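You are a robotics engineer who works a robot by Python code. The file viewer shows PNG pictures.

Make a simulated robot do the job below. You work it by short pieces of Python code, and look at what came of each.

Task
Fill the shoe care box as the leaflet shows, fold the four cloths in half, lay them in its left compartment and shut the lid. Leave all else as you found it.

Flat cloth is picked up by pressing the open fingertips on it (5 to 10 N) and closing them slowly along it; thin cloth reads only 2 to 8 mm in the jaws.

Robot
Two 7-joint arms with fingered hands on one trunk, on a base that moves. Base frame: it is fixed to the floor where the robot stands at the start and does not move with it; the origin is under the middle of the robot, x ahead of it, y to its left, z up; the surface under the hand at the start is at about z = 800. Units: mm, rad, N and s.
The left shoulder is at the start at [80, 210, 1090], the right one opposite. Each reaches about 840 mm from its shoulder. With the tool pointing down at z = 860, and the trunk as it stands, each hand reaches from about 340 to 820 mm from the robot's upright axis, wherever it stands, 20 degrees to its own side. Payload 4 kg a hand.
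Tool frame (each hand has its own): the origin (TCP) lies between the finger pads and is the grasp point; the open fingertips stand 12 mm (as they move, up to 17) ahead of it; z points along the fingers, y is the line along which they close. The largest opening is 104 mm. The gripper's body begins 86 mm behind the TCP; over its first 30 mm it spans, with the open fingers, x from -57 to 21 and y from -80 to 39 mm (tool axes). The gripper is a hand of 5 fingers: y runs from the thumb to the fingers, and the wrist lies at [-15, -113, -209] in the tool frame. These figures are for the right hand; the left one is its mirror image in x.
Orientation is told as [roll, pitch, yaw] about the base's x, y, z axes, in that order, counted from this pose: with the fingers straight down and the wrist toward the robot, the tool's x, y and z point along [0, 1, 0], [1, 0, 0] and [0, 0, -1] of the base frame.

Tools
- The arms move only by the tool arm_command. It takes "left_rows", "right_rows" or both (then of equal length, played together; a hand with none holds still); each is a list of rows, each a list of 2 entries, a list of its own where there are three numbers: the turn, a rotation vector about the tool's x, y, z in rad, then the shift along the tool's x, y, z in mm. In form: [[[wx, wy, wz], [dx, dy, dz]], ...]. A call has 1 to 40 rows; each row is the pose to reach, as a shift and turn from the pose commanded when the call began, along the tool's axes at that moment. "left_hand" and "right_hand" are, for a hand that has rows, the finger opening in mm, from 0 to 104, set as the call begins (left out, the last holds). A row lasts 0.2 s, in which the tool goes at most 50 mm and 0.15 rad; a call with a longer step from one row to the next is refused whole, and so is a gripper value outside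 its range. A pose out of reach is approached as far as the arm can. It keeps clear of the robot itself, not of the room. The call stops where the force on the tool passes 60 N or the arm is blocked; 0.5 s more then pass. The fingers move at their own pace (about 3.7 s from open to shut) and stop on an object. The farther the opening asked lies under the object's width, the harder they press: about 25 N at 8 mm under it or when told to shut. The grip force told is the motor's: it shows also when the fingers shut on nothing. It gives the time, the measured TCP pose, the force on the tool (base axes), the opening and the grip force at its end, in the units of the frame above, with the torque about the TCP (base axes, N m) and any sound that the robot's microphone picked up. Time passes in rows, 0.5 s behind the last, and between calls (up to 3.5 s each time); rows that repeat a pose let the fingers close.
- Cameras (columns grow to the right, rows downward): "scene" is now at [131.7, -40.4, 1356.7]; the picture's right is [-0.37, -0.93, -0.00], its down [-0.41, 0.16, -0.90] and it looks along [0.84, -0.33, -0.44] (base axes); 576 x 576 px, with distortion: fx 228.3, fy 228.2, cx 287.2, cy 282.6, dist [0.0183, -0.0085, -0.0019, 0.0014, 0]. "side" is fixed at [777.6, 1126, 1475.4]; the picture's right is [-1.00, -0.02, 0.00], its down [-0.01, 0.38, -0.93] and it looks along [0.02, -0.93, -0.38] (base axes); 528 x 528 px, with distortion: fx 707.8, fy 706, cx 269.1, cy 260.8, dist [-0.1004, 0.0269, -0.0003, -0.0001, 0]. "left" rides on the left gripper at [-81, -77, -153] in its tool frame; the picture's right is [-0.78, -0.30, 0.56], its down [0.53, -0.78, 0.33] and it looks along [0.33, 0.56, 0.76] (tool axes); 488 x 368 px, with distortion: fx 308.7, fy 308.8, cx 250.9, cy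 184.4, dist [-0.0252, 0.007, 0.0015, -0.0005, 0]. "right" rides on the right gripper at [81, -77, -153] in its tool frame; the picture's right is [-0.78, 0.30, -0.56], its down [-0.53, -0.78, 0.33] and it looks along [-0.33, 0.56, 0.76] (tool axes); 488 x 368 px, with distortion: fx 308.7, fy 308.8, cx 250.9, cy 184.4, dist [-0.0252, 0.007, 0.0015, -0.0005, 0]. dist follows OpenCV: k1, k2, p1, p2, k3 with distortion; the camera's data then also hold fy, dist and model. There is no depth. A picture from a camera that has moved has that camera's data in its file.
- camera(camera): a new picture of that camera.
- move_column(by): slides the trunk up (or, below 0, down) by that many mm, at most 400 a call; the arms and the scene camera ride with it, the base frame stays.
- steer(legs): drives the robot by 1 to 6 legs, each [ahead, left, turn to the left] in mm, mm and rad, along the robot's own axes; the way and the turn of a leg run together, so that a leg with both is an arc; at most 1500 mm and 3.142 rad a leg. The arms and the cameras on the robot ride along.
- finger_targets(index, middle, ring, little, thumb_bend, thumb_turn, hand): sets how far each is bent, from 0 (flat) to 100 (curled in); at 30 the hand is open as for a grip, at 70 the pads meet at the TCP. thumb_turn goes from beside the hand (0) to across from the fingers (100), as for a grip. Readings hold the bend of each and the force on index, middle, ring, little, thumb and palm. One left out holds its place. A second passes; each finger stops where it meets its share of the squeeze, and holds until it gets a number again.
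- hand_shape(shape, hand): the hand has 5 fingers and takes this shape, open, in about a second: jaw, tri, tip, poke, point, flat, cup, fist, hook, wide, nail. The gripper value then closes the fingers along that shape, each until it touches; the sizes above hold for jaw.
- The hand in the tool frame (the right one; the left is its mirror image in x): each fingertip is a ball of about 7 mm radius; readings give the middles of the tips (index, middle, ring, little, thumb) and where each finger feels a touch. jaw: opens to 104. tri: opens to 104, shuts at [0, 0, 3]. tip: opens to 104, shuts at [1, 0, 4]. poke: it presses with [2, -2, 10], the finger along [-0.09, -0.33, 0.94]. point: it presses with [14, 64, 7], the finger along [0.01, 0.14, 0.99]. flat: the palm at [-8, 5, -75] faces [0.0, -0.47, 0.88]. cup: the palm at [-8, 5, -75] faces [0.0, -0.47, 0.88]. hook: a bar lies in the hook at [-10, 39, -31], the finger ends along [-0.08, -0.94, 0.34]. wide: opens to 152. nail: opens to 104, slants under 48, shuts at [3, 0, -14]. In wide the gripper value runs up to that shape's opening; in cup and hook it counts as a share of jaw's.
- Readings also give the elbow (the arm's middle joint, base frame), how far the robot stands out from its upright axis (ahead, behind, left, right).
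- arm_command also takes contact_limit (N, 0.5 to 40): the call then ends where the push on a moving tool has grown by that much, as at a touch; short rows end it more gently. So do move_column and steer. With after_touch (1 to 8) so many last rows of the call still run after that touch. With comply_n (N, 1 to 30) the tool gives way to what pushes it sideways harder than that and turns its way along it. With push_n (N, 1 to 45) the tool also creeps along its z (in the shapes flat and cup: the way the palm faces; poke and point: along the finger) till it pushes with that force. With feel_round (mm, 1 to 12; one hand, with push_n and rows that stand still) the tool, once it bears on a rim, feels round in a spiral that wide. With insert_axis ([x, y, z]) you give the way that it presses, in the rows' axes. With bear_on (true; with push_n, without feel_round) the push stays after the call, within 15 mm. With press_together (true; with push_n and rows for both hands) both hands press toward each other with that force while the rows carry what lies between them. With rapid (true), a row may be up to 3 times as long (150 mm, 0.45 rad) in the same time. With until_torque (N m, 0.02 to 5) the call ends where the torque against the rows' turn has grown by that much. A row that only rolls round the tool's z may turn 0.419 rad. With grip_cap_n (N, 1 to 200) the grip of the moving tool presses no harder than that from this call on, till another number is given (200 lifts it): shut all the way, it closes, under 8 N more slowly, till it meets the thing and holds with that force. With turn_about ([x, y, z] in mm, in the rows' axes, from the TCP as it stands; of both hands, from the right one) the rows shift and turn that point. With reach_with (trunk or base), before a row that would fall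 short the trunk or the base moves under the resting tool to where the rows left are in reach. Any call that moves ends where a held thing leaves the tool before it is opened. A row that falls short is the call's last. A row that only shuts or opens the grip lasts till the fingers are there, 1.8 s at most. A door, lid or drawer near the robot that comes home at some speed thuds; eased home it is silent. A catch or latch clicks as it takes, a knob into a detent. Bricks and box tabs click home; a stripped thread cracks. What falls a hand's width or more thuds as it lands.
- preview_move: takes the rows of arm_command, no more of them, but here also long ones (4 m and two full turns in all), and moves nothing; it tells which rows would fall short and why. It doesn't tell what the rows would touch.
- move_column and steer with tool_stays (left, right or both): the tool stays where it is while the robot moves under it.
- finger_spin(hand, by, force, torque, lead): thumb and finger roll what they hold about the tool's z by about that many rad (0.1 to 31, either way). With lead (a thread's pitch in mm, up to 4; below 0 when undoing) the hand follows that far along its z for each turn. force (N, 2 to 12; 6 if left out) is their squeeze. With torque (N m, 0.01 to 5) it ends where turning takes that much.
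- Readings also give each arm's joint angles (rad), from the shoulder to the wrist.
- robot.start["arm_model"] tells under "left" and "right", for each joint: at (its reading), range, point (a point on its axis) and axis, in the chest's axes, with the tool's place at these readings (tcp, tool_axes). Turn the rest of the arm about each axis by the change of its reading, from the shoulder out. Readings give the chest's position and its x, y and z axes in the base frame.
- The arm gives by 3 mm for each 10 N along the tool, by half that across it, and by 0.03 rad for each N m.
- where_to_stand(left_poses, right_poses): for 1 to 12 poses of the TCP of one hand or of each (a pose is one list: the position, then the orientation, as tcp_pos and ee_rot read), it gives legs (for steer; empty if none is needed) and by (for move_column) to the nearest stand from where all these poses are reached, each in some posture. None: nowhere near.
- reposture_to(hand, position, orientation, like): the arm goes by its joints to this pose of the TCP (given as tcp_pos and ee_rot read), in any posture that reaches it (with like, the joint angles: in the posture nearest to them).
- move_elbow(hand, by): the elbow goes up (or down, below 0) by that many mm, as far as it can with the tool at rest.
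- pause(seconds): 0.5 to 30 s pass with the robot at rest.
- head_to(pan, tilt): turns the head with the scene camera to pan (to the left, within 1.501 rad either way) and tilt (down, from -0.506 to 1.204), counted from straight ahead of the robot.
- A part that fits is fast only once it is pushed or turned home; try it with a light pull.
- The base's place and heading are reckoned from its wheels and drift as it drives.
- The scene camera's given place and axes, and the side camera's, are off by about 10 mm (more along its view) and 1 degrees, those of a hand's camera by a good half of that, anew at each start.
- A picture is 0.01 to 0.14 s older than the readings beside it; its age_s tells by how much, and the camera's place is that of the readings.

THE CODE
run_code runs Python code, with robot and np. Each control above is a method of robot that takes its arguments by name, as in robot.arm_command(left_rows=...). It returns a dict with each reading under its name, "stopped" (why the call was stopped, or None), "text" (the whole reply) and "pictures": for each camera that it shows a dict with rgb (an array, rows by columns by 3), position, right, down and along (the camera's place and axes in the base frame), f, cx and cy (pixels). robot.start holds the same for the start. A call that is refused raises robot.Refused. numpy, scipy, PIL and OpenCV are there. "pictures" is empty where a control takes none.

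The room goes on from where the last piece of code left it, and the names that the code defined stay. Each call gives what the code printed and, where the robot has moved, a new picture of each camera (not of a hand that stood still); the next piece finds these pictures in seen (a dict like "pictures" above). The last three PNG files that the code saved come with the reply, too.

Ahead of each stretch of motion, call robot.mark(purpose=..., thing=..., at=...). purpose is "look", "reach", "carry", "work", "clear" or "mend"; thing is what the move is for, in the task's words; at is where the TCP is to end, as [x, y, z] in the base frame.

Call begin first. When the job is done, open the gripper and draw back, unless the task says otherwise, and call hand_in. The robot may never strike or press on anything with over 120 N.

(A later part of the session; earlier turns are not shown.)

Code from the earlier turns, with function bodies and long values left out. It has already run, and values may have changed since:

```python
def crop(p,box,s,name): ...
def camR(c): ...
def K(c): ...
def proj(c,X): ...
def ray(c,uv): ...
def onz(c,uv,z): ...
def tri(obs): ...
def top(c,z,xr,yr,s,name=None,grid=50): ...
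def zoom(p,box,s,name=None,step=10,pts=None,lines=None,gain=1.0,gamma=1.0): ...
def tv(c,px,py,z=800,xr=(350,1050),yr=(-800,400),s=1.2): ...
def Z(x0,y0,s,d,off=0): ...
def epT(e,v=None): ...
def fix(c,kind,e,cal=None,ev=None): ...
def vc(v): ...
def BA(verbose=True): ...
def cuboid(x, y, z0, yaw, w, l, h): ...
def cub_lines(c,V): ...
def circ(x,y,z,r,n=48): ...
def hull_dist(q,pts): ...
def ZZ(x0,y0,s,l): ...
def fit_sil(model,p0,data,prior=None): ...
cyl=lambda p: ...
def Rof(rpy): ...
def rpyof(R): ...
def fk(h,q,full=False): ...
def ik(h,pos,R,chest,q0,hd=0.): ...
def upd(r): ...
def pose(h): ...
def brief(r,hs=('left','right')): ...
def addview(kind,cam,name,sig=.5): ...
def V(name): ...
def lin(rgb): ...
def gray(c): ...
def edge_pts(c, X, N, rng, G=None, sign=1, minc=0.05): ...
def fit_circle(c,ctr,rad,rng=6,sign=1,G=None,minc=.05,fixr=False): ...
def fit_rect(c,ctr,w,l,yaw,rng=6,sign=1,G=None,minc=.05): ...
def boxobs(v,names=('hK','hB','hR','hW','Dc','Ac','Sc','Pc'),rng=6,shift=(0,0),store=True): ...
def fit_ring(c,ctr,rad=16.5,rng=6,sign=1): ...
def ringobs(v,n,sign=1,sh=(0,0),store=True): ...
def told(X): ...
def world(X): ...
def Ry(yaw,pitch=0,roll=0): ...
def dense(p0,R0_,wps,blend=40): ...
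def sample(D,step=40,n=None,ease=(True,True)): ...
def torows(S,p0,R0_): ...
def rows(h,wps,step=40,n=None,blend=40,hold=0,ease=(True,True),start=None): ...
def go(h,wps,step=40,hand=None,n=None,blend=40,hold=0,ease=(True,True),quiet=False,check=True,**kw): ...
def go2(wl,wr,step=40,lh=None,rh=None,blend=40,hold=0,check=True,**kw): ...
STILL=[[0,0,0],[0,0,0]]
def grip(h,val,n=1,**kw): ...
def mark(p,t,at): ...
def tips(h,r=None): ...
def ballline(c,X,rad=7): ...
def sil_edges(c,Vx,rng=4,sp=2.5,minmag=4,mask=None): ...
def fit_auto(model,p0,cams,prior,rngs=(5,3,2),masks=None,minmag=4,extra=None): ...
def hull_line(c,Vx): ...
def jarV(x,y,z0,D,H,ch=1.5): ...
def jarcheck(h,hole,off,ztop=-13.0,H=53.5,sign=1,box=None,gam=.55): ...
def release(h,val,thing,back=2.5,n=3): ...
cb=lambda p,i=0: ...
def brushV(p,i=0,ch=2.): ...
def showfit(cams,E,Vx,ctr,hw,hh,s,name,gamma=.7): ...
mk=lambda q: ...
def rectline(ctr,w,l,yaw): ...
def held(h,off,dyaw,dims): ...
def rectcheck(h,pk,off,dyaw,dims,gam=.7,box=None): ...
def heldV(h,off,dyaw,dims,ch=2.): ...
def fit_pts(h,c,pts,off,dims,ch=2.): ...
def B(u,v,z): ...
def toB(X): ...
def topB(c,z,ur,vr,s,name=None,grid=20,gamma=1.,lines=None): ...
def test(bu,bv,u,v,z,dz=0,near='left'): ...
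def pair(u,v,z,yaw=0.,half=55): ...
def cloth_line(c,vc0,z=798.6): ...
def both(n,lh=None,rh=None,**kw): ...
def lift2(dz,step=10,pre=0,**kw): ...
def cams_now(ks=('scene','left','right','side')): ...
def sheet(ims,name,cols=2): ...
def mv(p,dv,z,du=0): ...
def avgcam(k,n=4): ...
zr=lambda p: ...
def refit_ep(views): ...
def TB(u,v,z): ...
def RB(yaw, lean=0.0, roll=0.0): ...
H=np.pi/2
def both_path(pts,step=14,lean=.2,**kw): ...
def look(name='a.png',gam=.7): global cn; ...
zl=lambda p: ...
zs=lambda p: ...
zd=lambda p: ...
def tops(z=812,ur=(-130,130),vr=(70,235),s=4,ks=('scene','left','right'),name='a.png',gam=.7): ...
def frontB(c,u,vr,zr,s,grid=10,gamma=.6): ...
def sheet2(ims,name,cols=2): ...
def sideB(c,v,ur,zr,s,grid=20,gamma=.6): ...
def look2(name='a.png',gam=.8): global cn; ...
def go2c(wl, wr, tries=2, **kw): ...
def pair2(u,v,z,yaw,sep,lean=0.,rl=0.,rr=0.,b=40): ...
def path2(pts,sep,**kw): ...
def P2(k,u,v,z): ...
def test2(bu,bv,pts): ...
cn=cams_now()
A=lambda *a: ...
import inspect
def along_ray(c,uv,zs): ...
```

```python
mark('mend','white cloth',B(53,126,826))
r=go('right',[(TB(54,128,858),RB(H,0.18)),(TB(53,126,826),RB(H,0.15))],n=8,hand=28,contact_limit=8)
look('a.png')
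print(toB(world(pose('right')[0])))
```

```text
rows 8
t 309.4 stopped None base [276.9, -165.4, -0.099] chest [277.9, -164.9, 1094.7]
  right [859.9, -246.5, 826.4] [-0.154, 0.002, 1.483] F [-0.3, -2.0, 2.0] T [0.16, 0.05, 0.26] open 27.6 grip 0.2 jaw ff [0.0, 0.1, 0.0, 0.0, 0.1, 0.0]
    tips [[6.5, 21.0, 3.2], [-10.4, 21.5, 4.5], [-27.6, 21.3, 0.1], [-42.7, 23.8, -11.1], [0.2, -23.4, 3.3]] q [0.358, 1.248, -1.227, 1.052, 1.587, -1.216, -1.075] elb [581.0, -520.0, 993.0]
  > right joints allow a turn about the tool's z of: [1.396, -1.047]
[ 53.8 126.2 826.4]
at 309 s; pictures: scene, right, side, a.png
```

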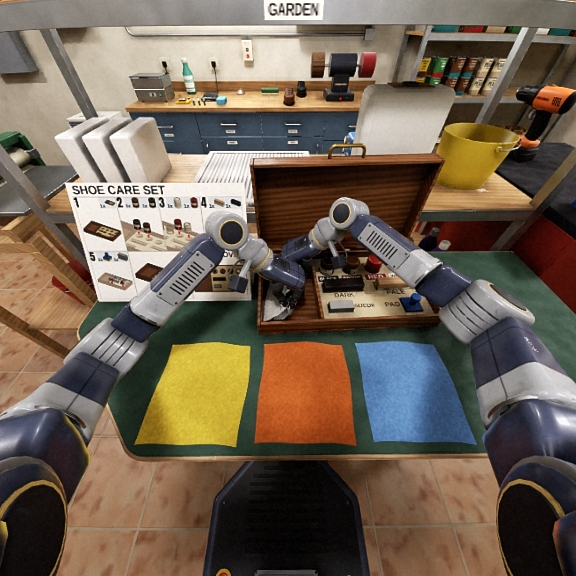

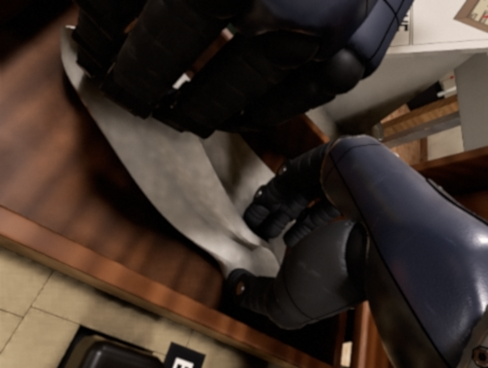

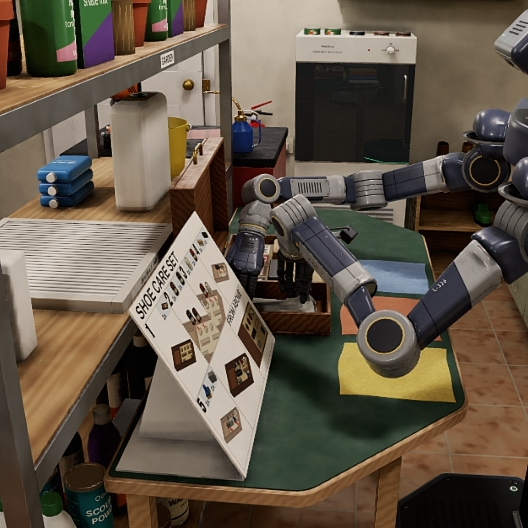

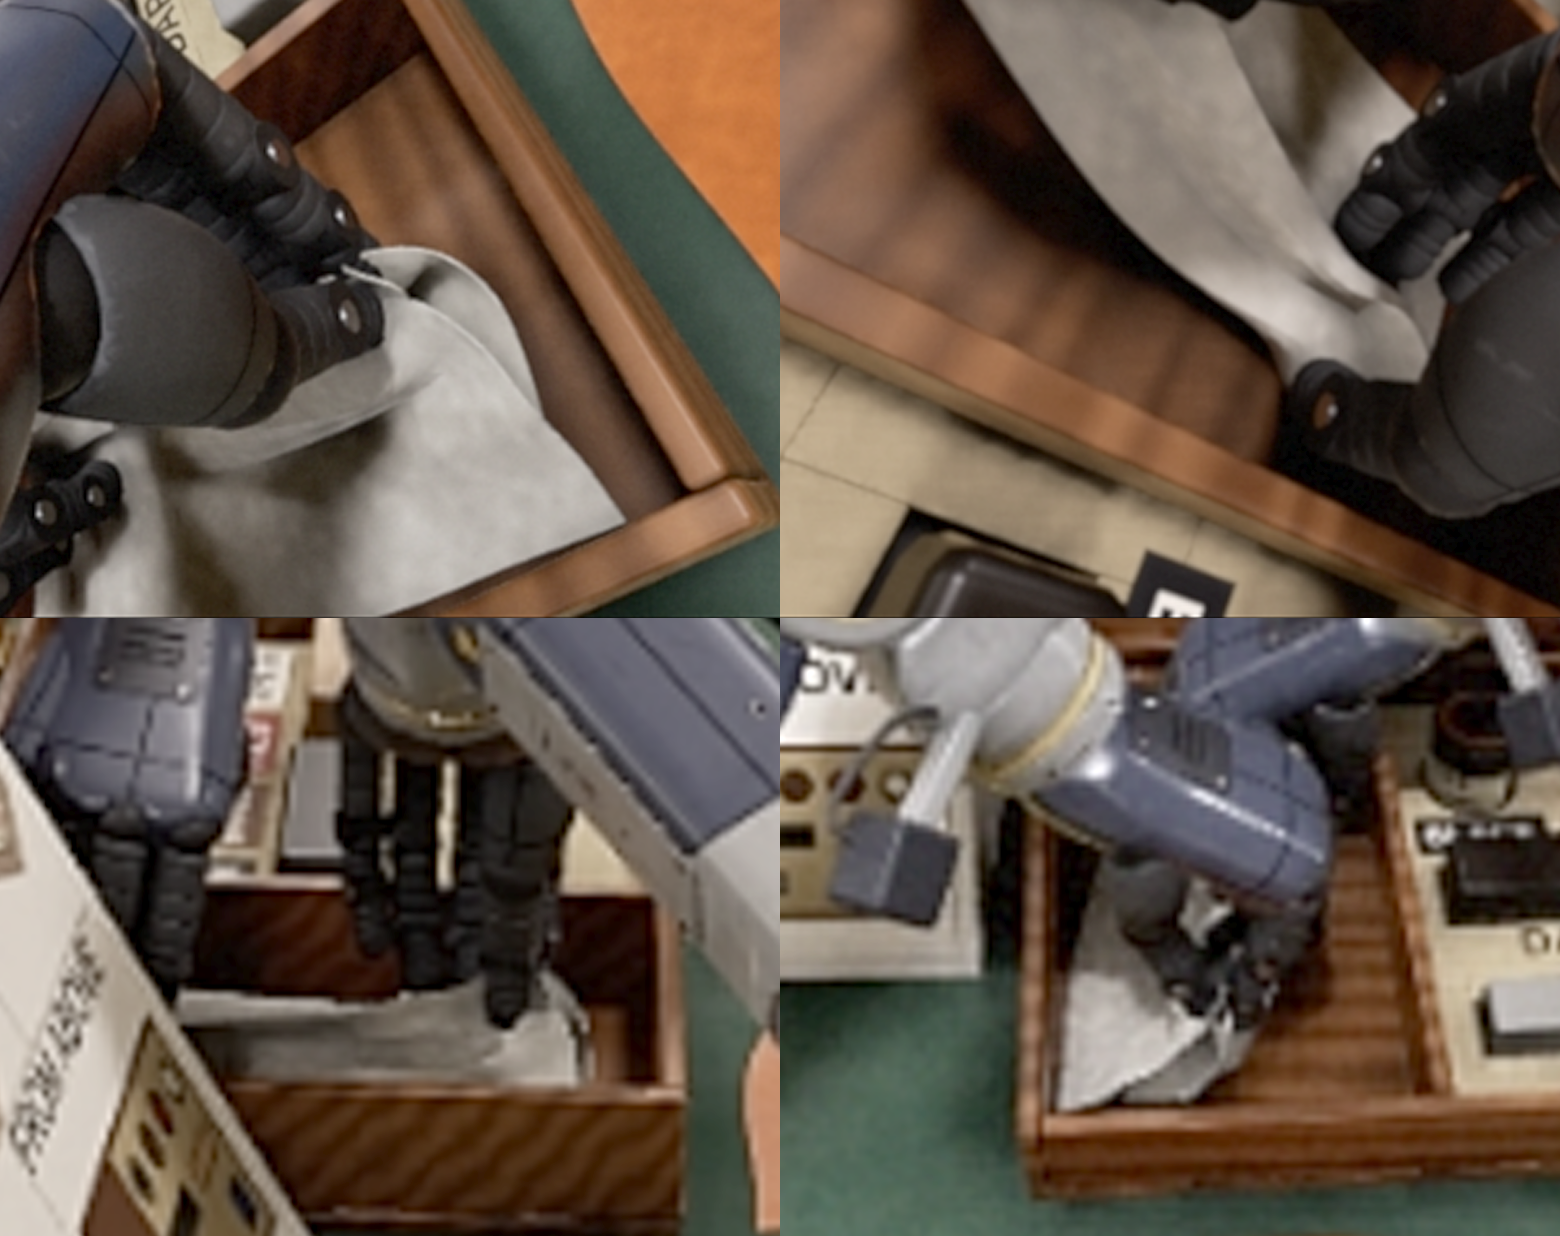

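```python
r=upd(robot.arm_command(right_rows=[STILL]*7,right_hand=0,grip_cap_n=20)); brief(r,('right',))
cn0=cams_now()
r=go('right',[(TB(52,132,854),RB(H,0.15))],n=4)
look('a.png')
zoom(cn0['right'],(130,130,380,330),4,'b.png',step=0,gamma=.7)
print(toB(world(pose('right')[0])))
```

```text
t 312.4 stopped None base [276.9, -165.4, -0.099] chest [277.7, -164.9, 1094.7]
  right [859.9, -246.7, 826.1] [-0.154, 0.002, 1.483] F [-1.4, -2.7, 3.3] T [0.17, -0.06, 0.15] open 0.0 grip 19.8 jaw ff [0.1, 0.0, 0.0, 0.0, 0.0, 0.0]
    tips [[5.4, 3.0, 4.5], [-11.6, 5.4, 5.5], [-27.7, 0.1, 0.1], [-42.9, 1.5, -12.9], [-1.0, -8.9, 4.0]] q [0.358, 1.246, -1.227, 1.051, 1.585, -1.216, -1.075] elb [581.0, -520.0, 993.0]
  > right joints allow a turn about the tool's z of: [1.396, -1.047]
rows 4
t 313.5 stopped None base [276.9, -165.4, -0.099] chest [277.9, -164.8, 1095.4]
  right [858.5, -240.7, 854.1] [-0.152, -0.007, 1.484] F [-1.1, -1.0, 1.4] T [0.07, -0.2, 0.03] open 0.0 grip 20.0 jaw ff [0.0, 0.0, 0.0, 0.0, 0.0, 0.0]
    tips [[5.4, 3.0, 4.5], [-12.2, 4.8, 5.4], [-27.7, 0.1, 0.1], [-42.9, 1.5, -12.9], [-1.0, -8.9, 4.0]] q [0.354, 1.3, -1.225, 1.072, 1.621, -1.237, -1.031] elb [586.0, -522.0, 1009.0]
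  > right joints allow a turn about the tool's z of: [1.745, -1.047]
[ 51.9 131.9 854.1]
at 314 s; pictures: scene, right, side, a.png, b.png
```

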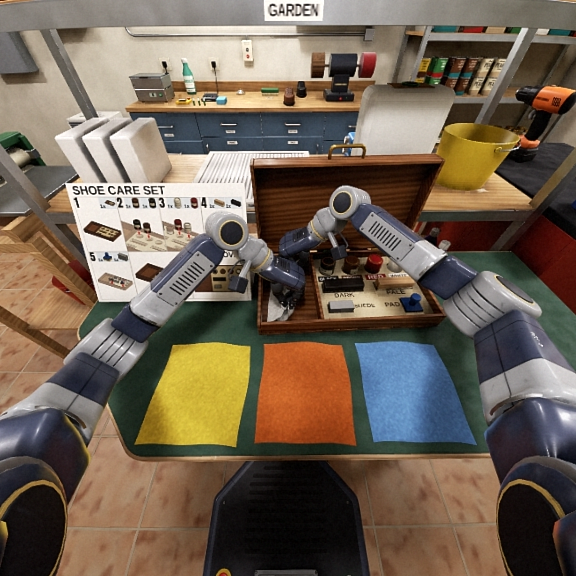

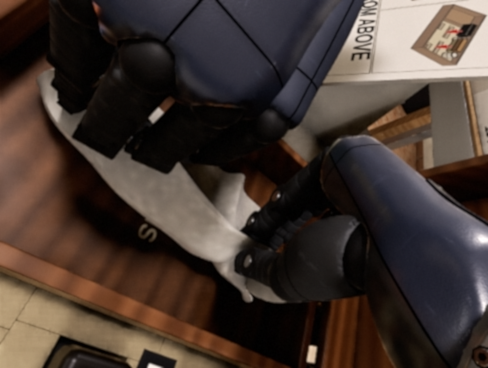

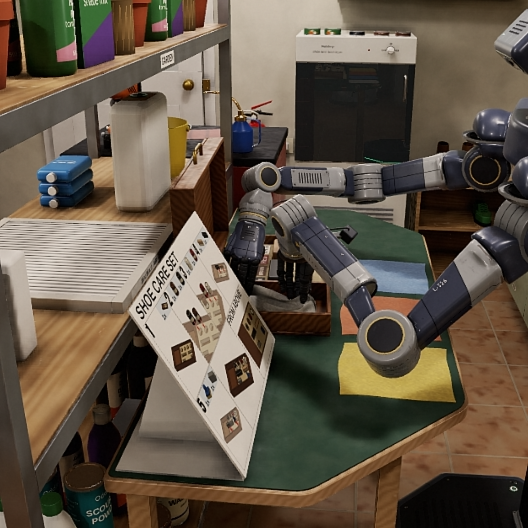

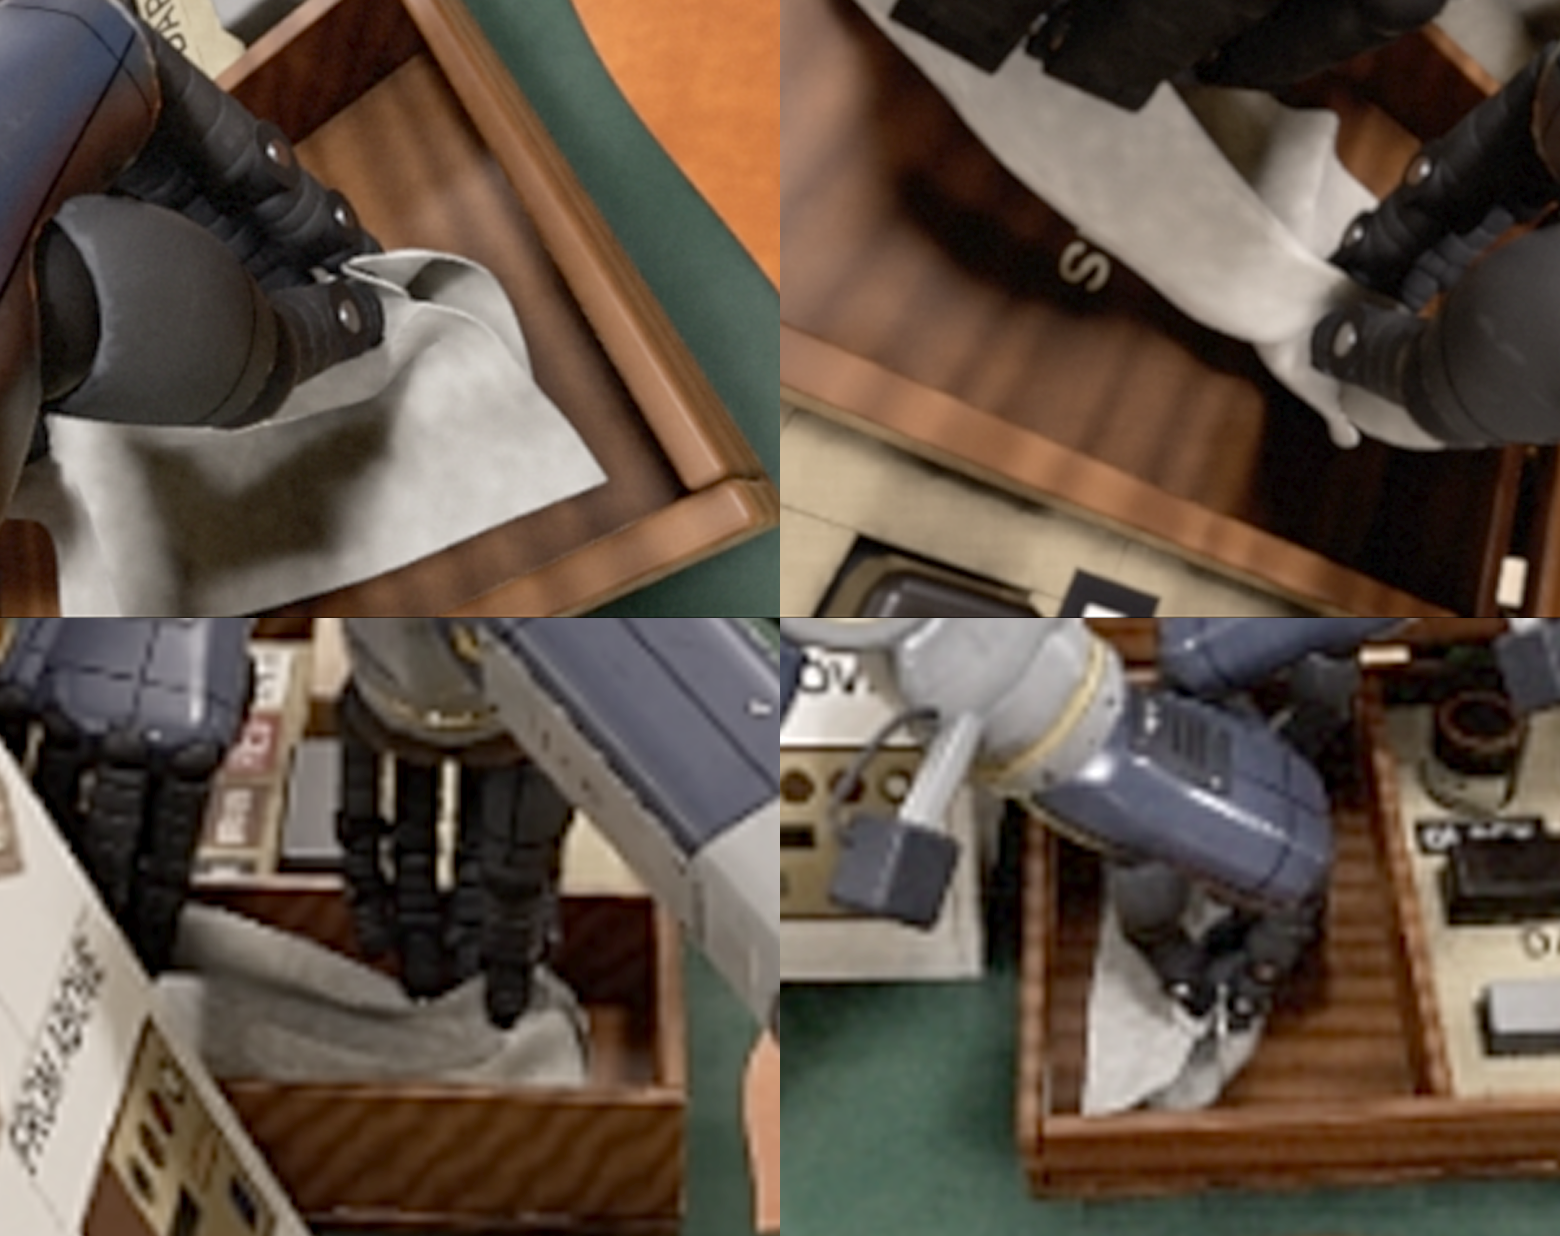

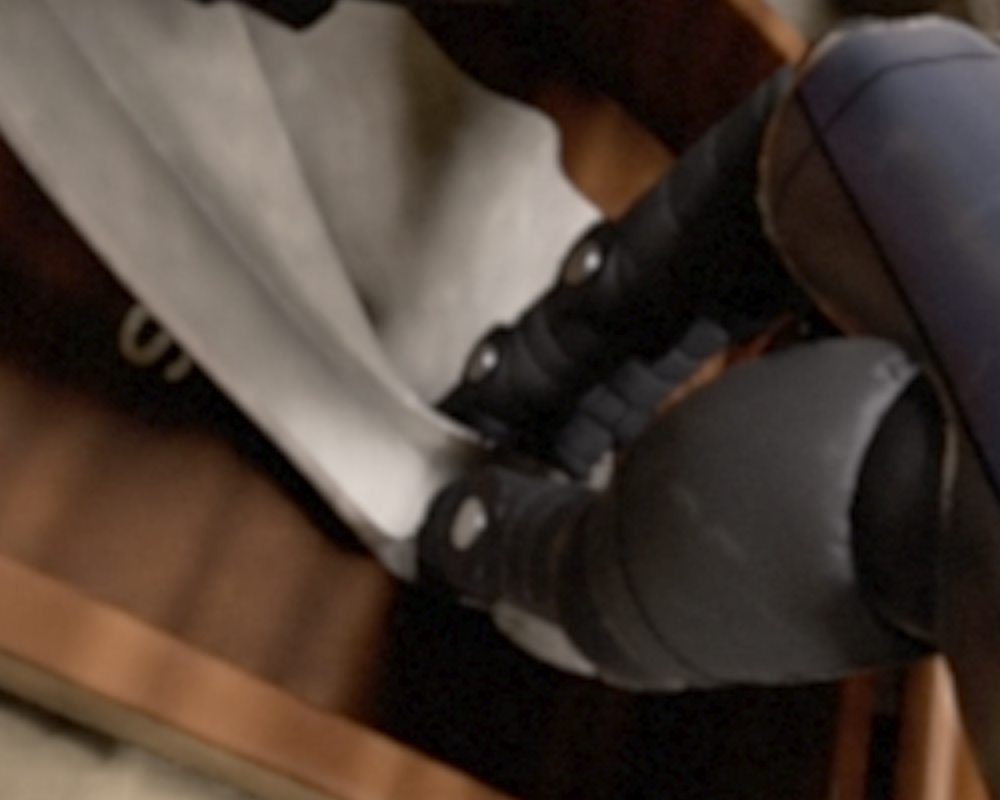

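```python
mark('mend','white cloth',B(-66,70,968))
r=go2([(TB(-68,146,925),RB(-H),30),(TB(-66,70,968),RB(-H+0.04))],[(TB(52,138,925),RB(H,0.15),30),(TB(55,75,968),RB(H+0.04,0.15))],step=22)
look2('a.png')
```

```text
rows 10
t 316.1 stopped None base [276.9, -165.4, -0.097] chest [277.9, -165.3, 1095.4]
  left [735.4, -292.8, 969.0] [0.002, 0.0, -1.618] F [-0.6, 0.4, -0.6] T [-0.06, -0.12, -0.12] open 0.0 grip 20.1 jaw ff [0.1, 0.0, 0.1, 0.0, 0.0, 0.0]
    tips [[-6.1, 4.0, 4.8], [11.9, 1.1, 4.9], [28.1, 0.0, -0.1], [40.8, 2.2, -12.0], [0.1, -6.3, 3.7]] q [0.084, 1.319, -0.881, 1.347, 1.389, -1.56, -0.414] elb [661.0, 51.0, 1009.0]
  right [857.5, -298.2, 968.4] [-0.147, 0.01, 1.527] F [0.8, -0.6, 1.4] T [0.03, 0.13, 0.2] open 0.0 grip 19.8 jaw ff [0.1, 0.1, 0.0, 0.0, 0.0, 0.1]
    tips [[5.4, 3.0, 4.5], [-11.5, 6.0, 4.9], [-27.7, 0.1, 0.1], [-42.9, 1.5, -12.9], [-1.0, -8.9, 4.0]] q [0.41, 1.506, -1.086, 1.007, 1.735, -1.508, -1.073] elb [588.0, -540.0, 1067.0]
  > left joints allow a turn about the tool's z of: [1.222, -2.618]
  > right joints allow a turn about the tool's z of: [1.571, -0.873]
at 317 s; pictures: scene, right, left, side, a.png
```

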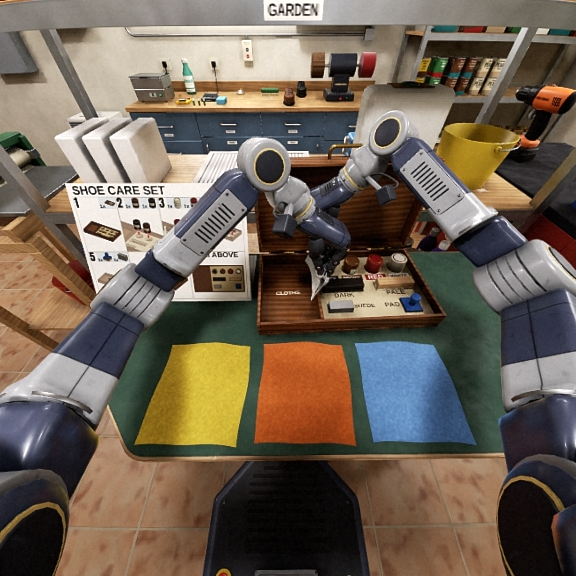

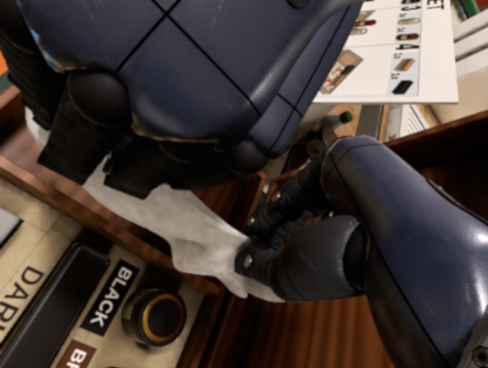

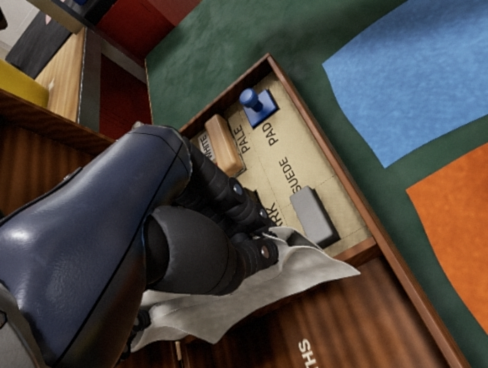

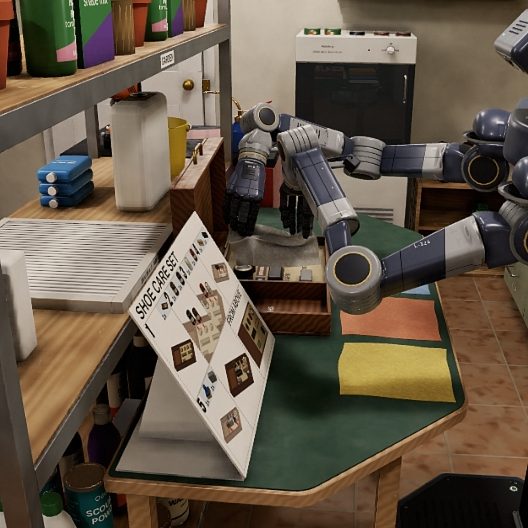

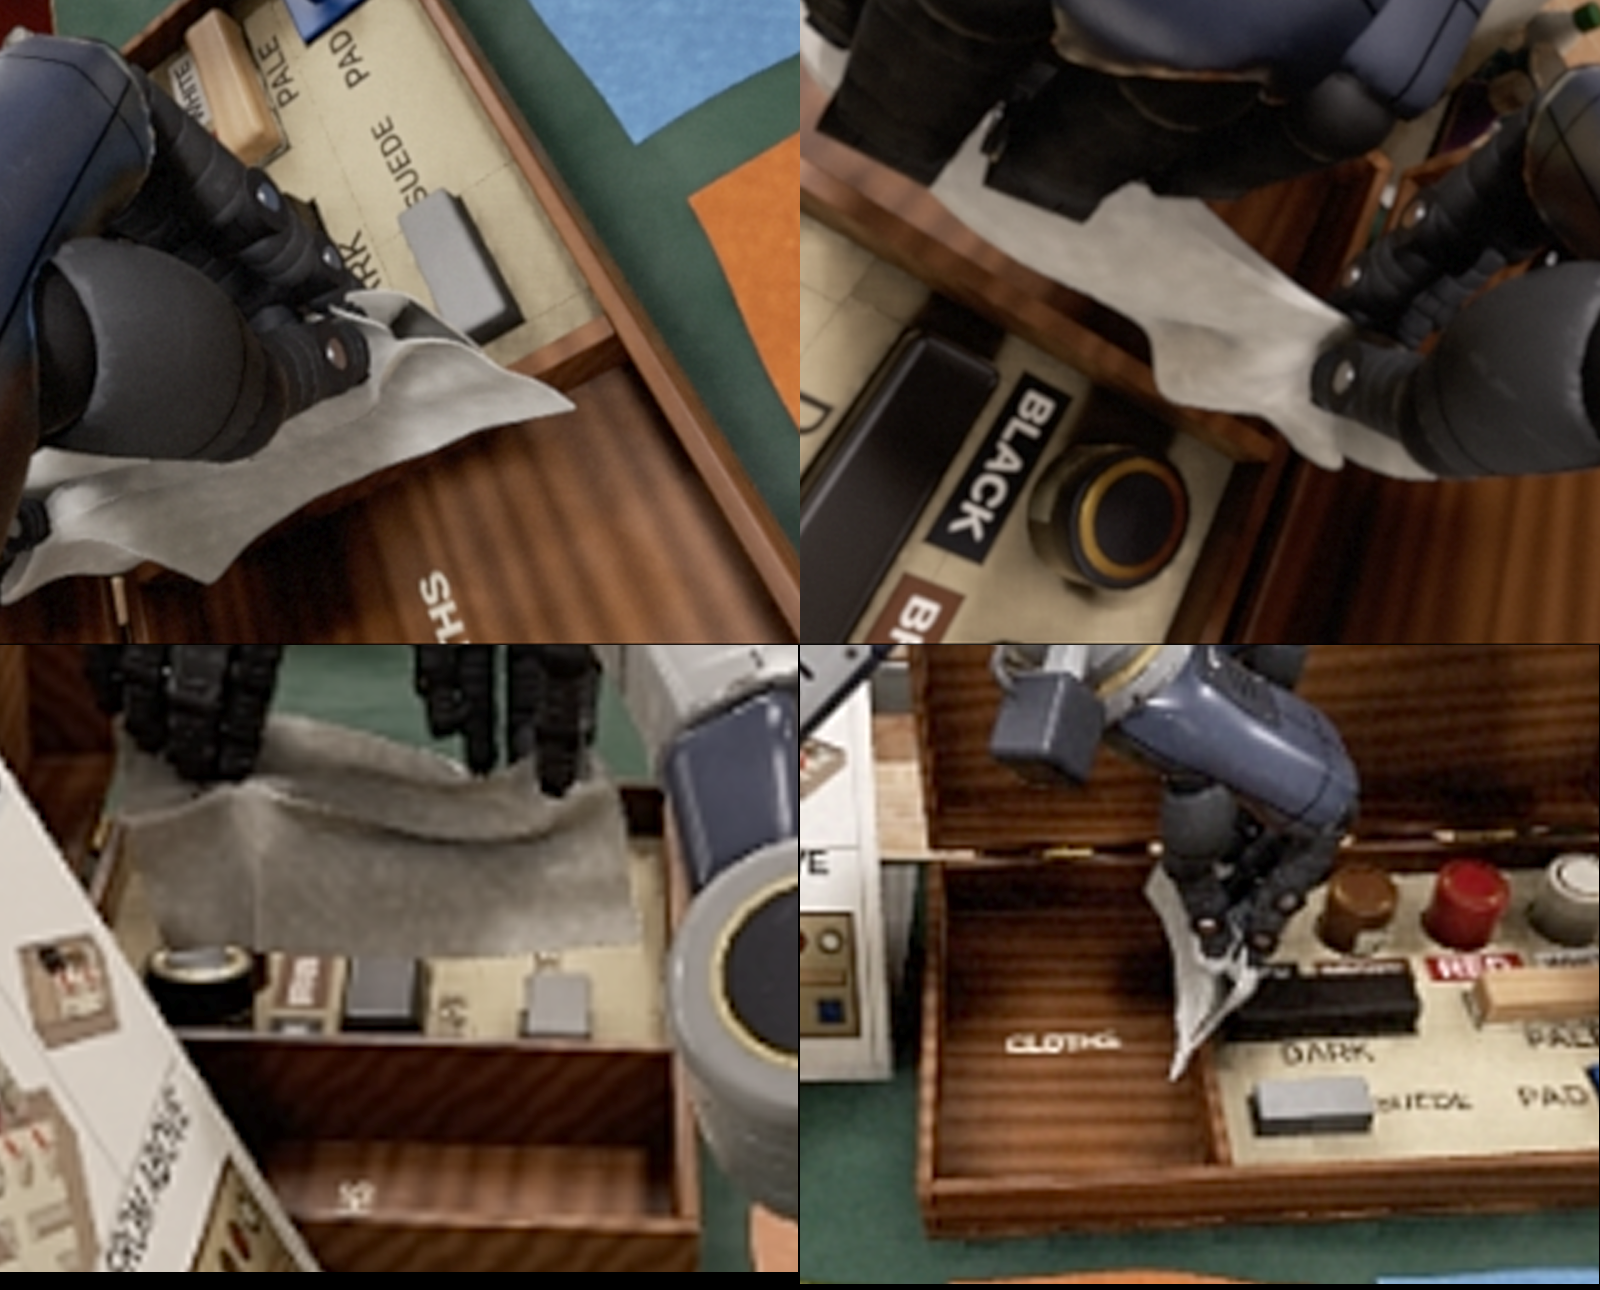

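```python
sheet2([zoom(cn['right'],(130,170,300,320),5.5,step=10,gamma=.7),zoom(cn['left'],(120,215,370,360),3.8,step=10,gamma=.7),zoom(cn['side'],(222,212,332,280),8.5,step=10,gamma=.7),zoom(cn['scene'],(295,245,345,310),12,step=10,gamma=.7)],'a.png')
```

```text
at 317 s; pictures: a.png
```

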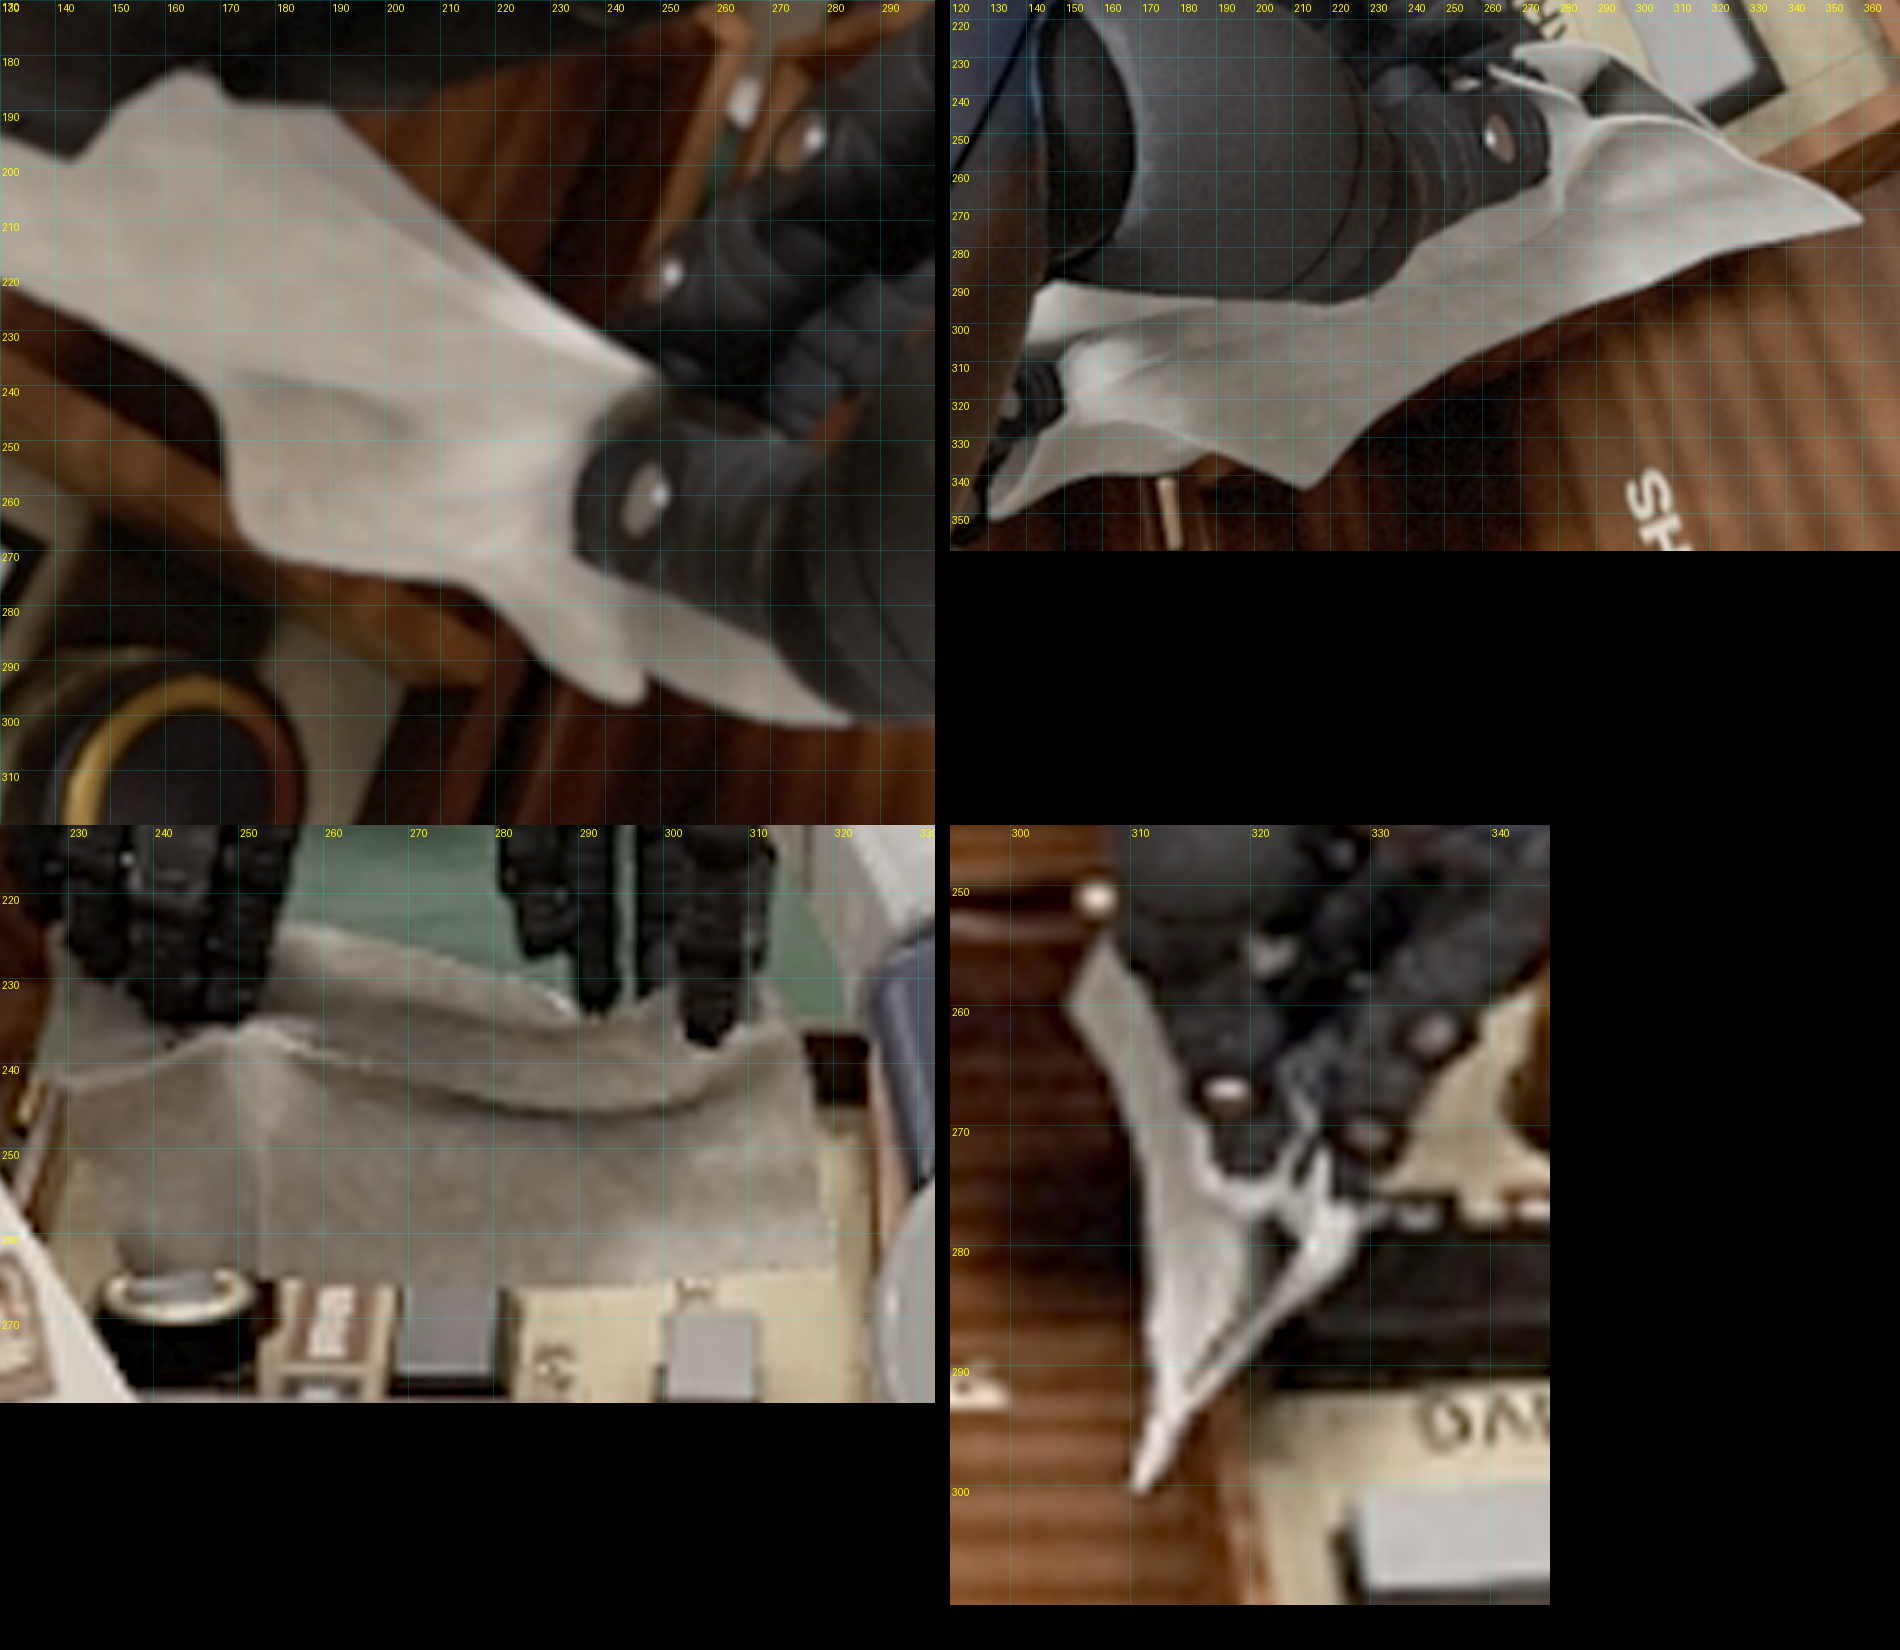

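```python
def T(**kw):
    X,res=tri([(cn[k],np.array(v,float)) for k,v in kw.items()]); print(np.round(toB(X),1),res); return X
T(left=(360,272),side=(319.5,264),scene=(310.8,300.5))
T(left=(214,343),side=(236,264))
T(left=(214,343),side=(253,266))
T(left=(130,351),side=(228,242))
T(left=(130,351),scene=(305,260))
T(left=(322,250),scene=(314.5,294))
T(left=(290,226),scene=(328,280))
T(left=(262,231),scene=(324,268))
T(left=(268,228),scene=(326,272))
T(left=(300,245),scene=(319,278))
for uv in [(178,271),(171,245),(130,222),(215,276),(245,298),(283,301)]:
    print(uv,[np.round(toB(X)).tolist() for X in along_ray(cn['right'],np.array(uv,float),[890,905,920,935,950,965])])
```

```text
[-98.6  95.4 903.2] [array([-4.3,  1.8]), array([1.4, 0.4]), array([0.1, 0.1])]
[ 71.1  91.7 882.8] [array([-16.9,   1.8]), array([5.3, 5.1])]
[ 44.1  97.6 892.7] [array([-1.6,  0.1]), array([0.5, 0.4])]
[ 98.3  85.5 939.1] [array([-3.4, -0. ]), array([0.7, 1.1])]
[-237.7  146.9 1172.3] [array([-10130., -10351.]), array([-14.3, -13.1])]
[-91.7  83.  922.6] [array([7. , 6.9]), array([ 2.5, -1.4])]
[-85.6  63.8 955.6] [array([-1.7, -1.5]), array([-0.6,  0.4])]
[-83.5  75.4 989.7] [array([-0.9, -0.6]), array([-0.2,  0.2])]
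[-81.1  69.1 976.1] [array([-0.3, -0.2]), array([-0.1,  0.1])]
[-93.6  84.5 971.5] [array([-0.8, -0.8]), array([-0.3,  0.1])]
(178, 271) [[53.0, 61.0, 890.0], [46.0, 56.0, 905.0], [39.0, 52.0, 920.0], [32.0, 48.0, 935.0], [25.0, 43.0, 950.0], [19.0, 39.0, 965.0]]
(171, 245) [[37.0, 75.0, 890.0], [32.0, 69.0, 905.0], [26.0, 64.0, 920.0], [20.0, 58.0, 935.0], [14.0, 53.0, 950.0], [8.0, 48.0, 965.0]]
(130, 222) [[1.0, 71.0, 890.0], [-2.0, 66.0, 905.0], [-6.0, 61.0, 920.0], [-9.0, 56.0, 935.0], [-13.0, 51.0, 950.0], [-16.0, 46.0, 965.0]]
(215, 276) [[86.0, 74.0, 890.0], [77.0, 69.0, 905.0], [67.0, 64.0, 920.0], [58.0, 58.0, 935.0], [49.0, 53.0, 950.0], [40.0, 47.0, 965.0]]
(245, 298) [[124.0, 73.0, 890.0], [112.0, 68.0, 905.0], [100.0, 63.0, 920.0], [89.0, 57.0, 935.0], [77.0, 52.0, 950.0], [65.0, 47.0, 965.0]]
(283, 301) [[169.0, 92.0, 890.0], [155.0, 86.0, 905.0], [140.0, 79.0, 920.0], [125.0, 73.0, 935.0], [111.0, 66.0, 950.0], [96.0, 59.0, 965.0]]
at 317 s; pictures: none, as the robot has not moved
```

```python
SEP=121; UC2=0
mark('carry','white cloth',B(-61,22,945))
r=path2([(UC2,25,945,0.04,0.15,0.5,0.5)],SEP,step=20)
look2('a.png')
```

```text
rows 11
t 319.5 stopped None base [276.9, -165.4, -0.099] chest [277.9, -165.1, 1094.7]
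  left [737.7, -339.7, 944.7] [-0.03, -0.499, -1.608] F [-0.7, 0.9, -0.3] T [-0.18, 0.06, 0.06] open 0.0 grip 20.1 jaw ff [0.1, 0.1, 0.1, 0.0, 0.0, 0.0]
    tips [[-6.1, 4.0, 4.8], [10.5, 0.5, 4.6], [28.1, 0.0, -0.1], [40.8, 2.2, -12.0], [-0.3, -6.8, 4.7]] q [0.138, 0.967, -0.775, 1.422, 1.464, -1.192, -0.67] elb [611.0, 62.0, 913.0]
  right [857.9, -345.1, 944.7] [-0.124, 0.504, 1.534] F [-2.2, 2.3, 3.6] T [-0.37, -0.26, 0.22] open 0.0 grip 19.4 jaw ff [0.1, 0.1, 0.0, 0.0, 0.0, 0.0]
    tips [[5.4, 3.0, 4.5], [-11.5, 6.0, 4.9], [-27.7, 0.1, 0.1], [-42.9, 1.5, -12.9], [-1.0, -8.9, 4.0]] q [0.291, 1.639, -1.316, 0.935, 1.538, -1.649, -1.044] elb [605.0, -511.0, 1110.0]
  > left joints allow a turn about the tool's z of: [1.396, -2.967]
  > right joints allow a turn about the tool's z of: [1.571, -0.698]
at 320 s; pictures: scene, right, left, side, a.png
```

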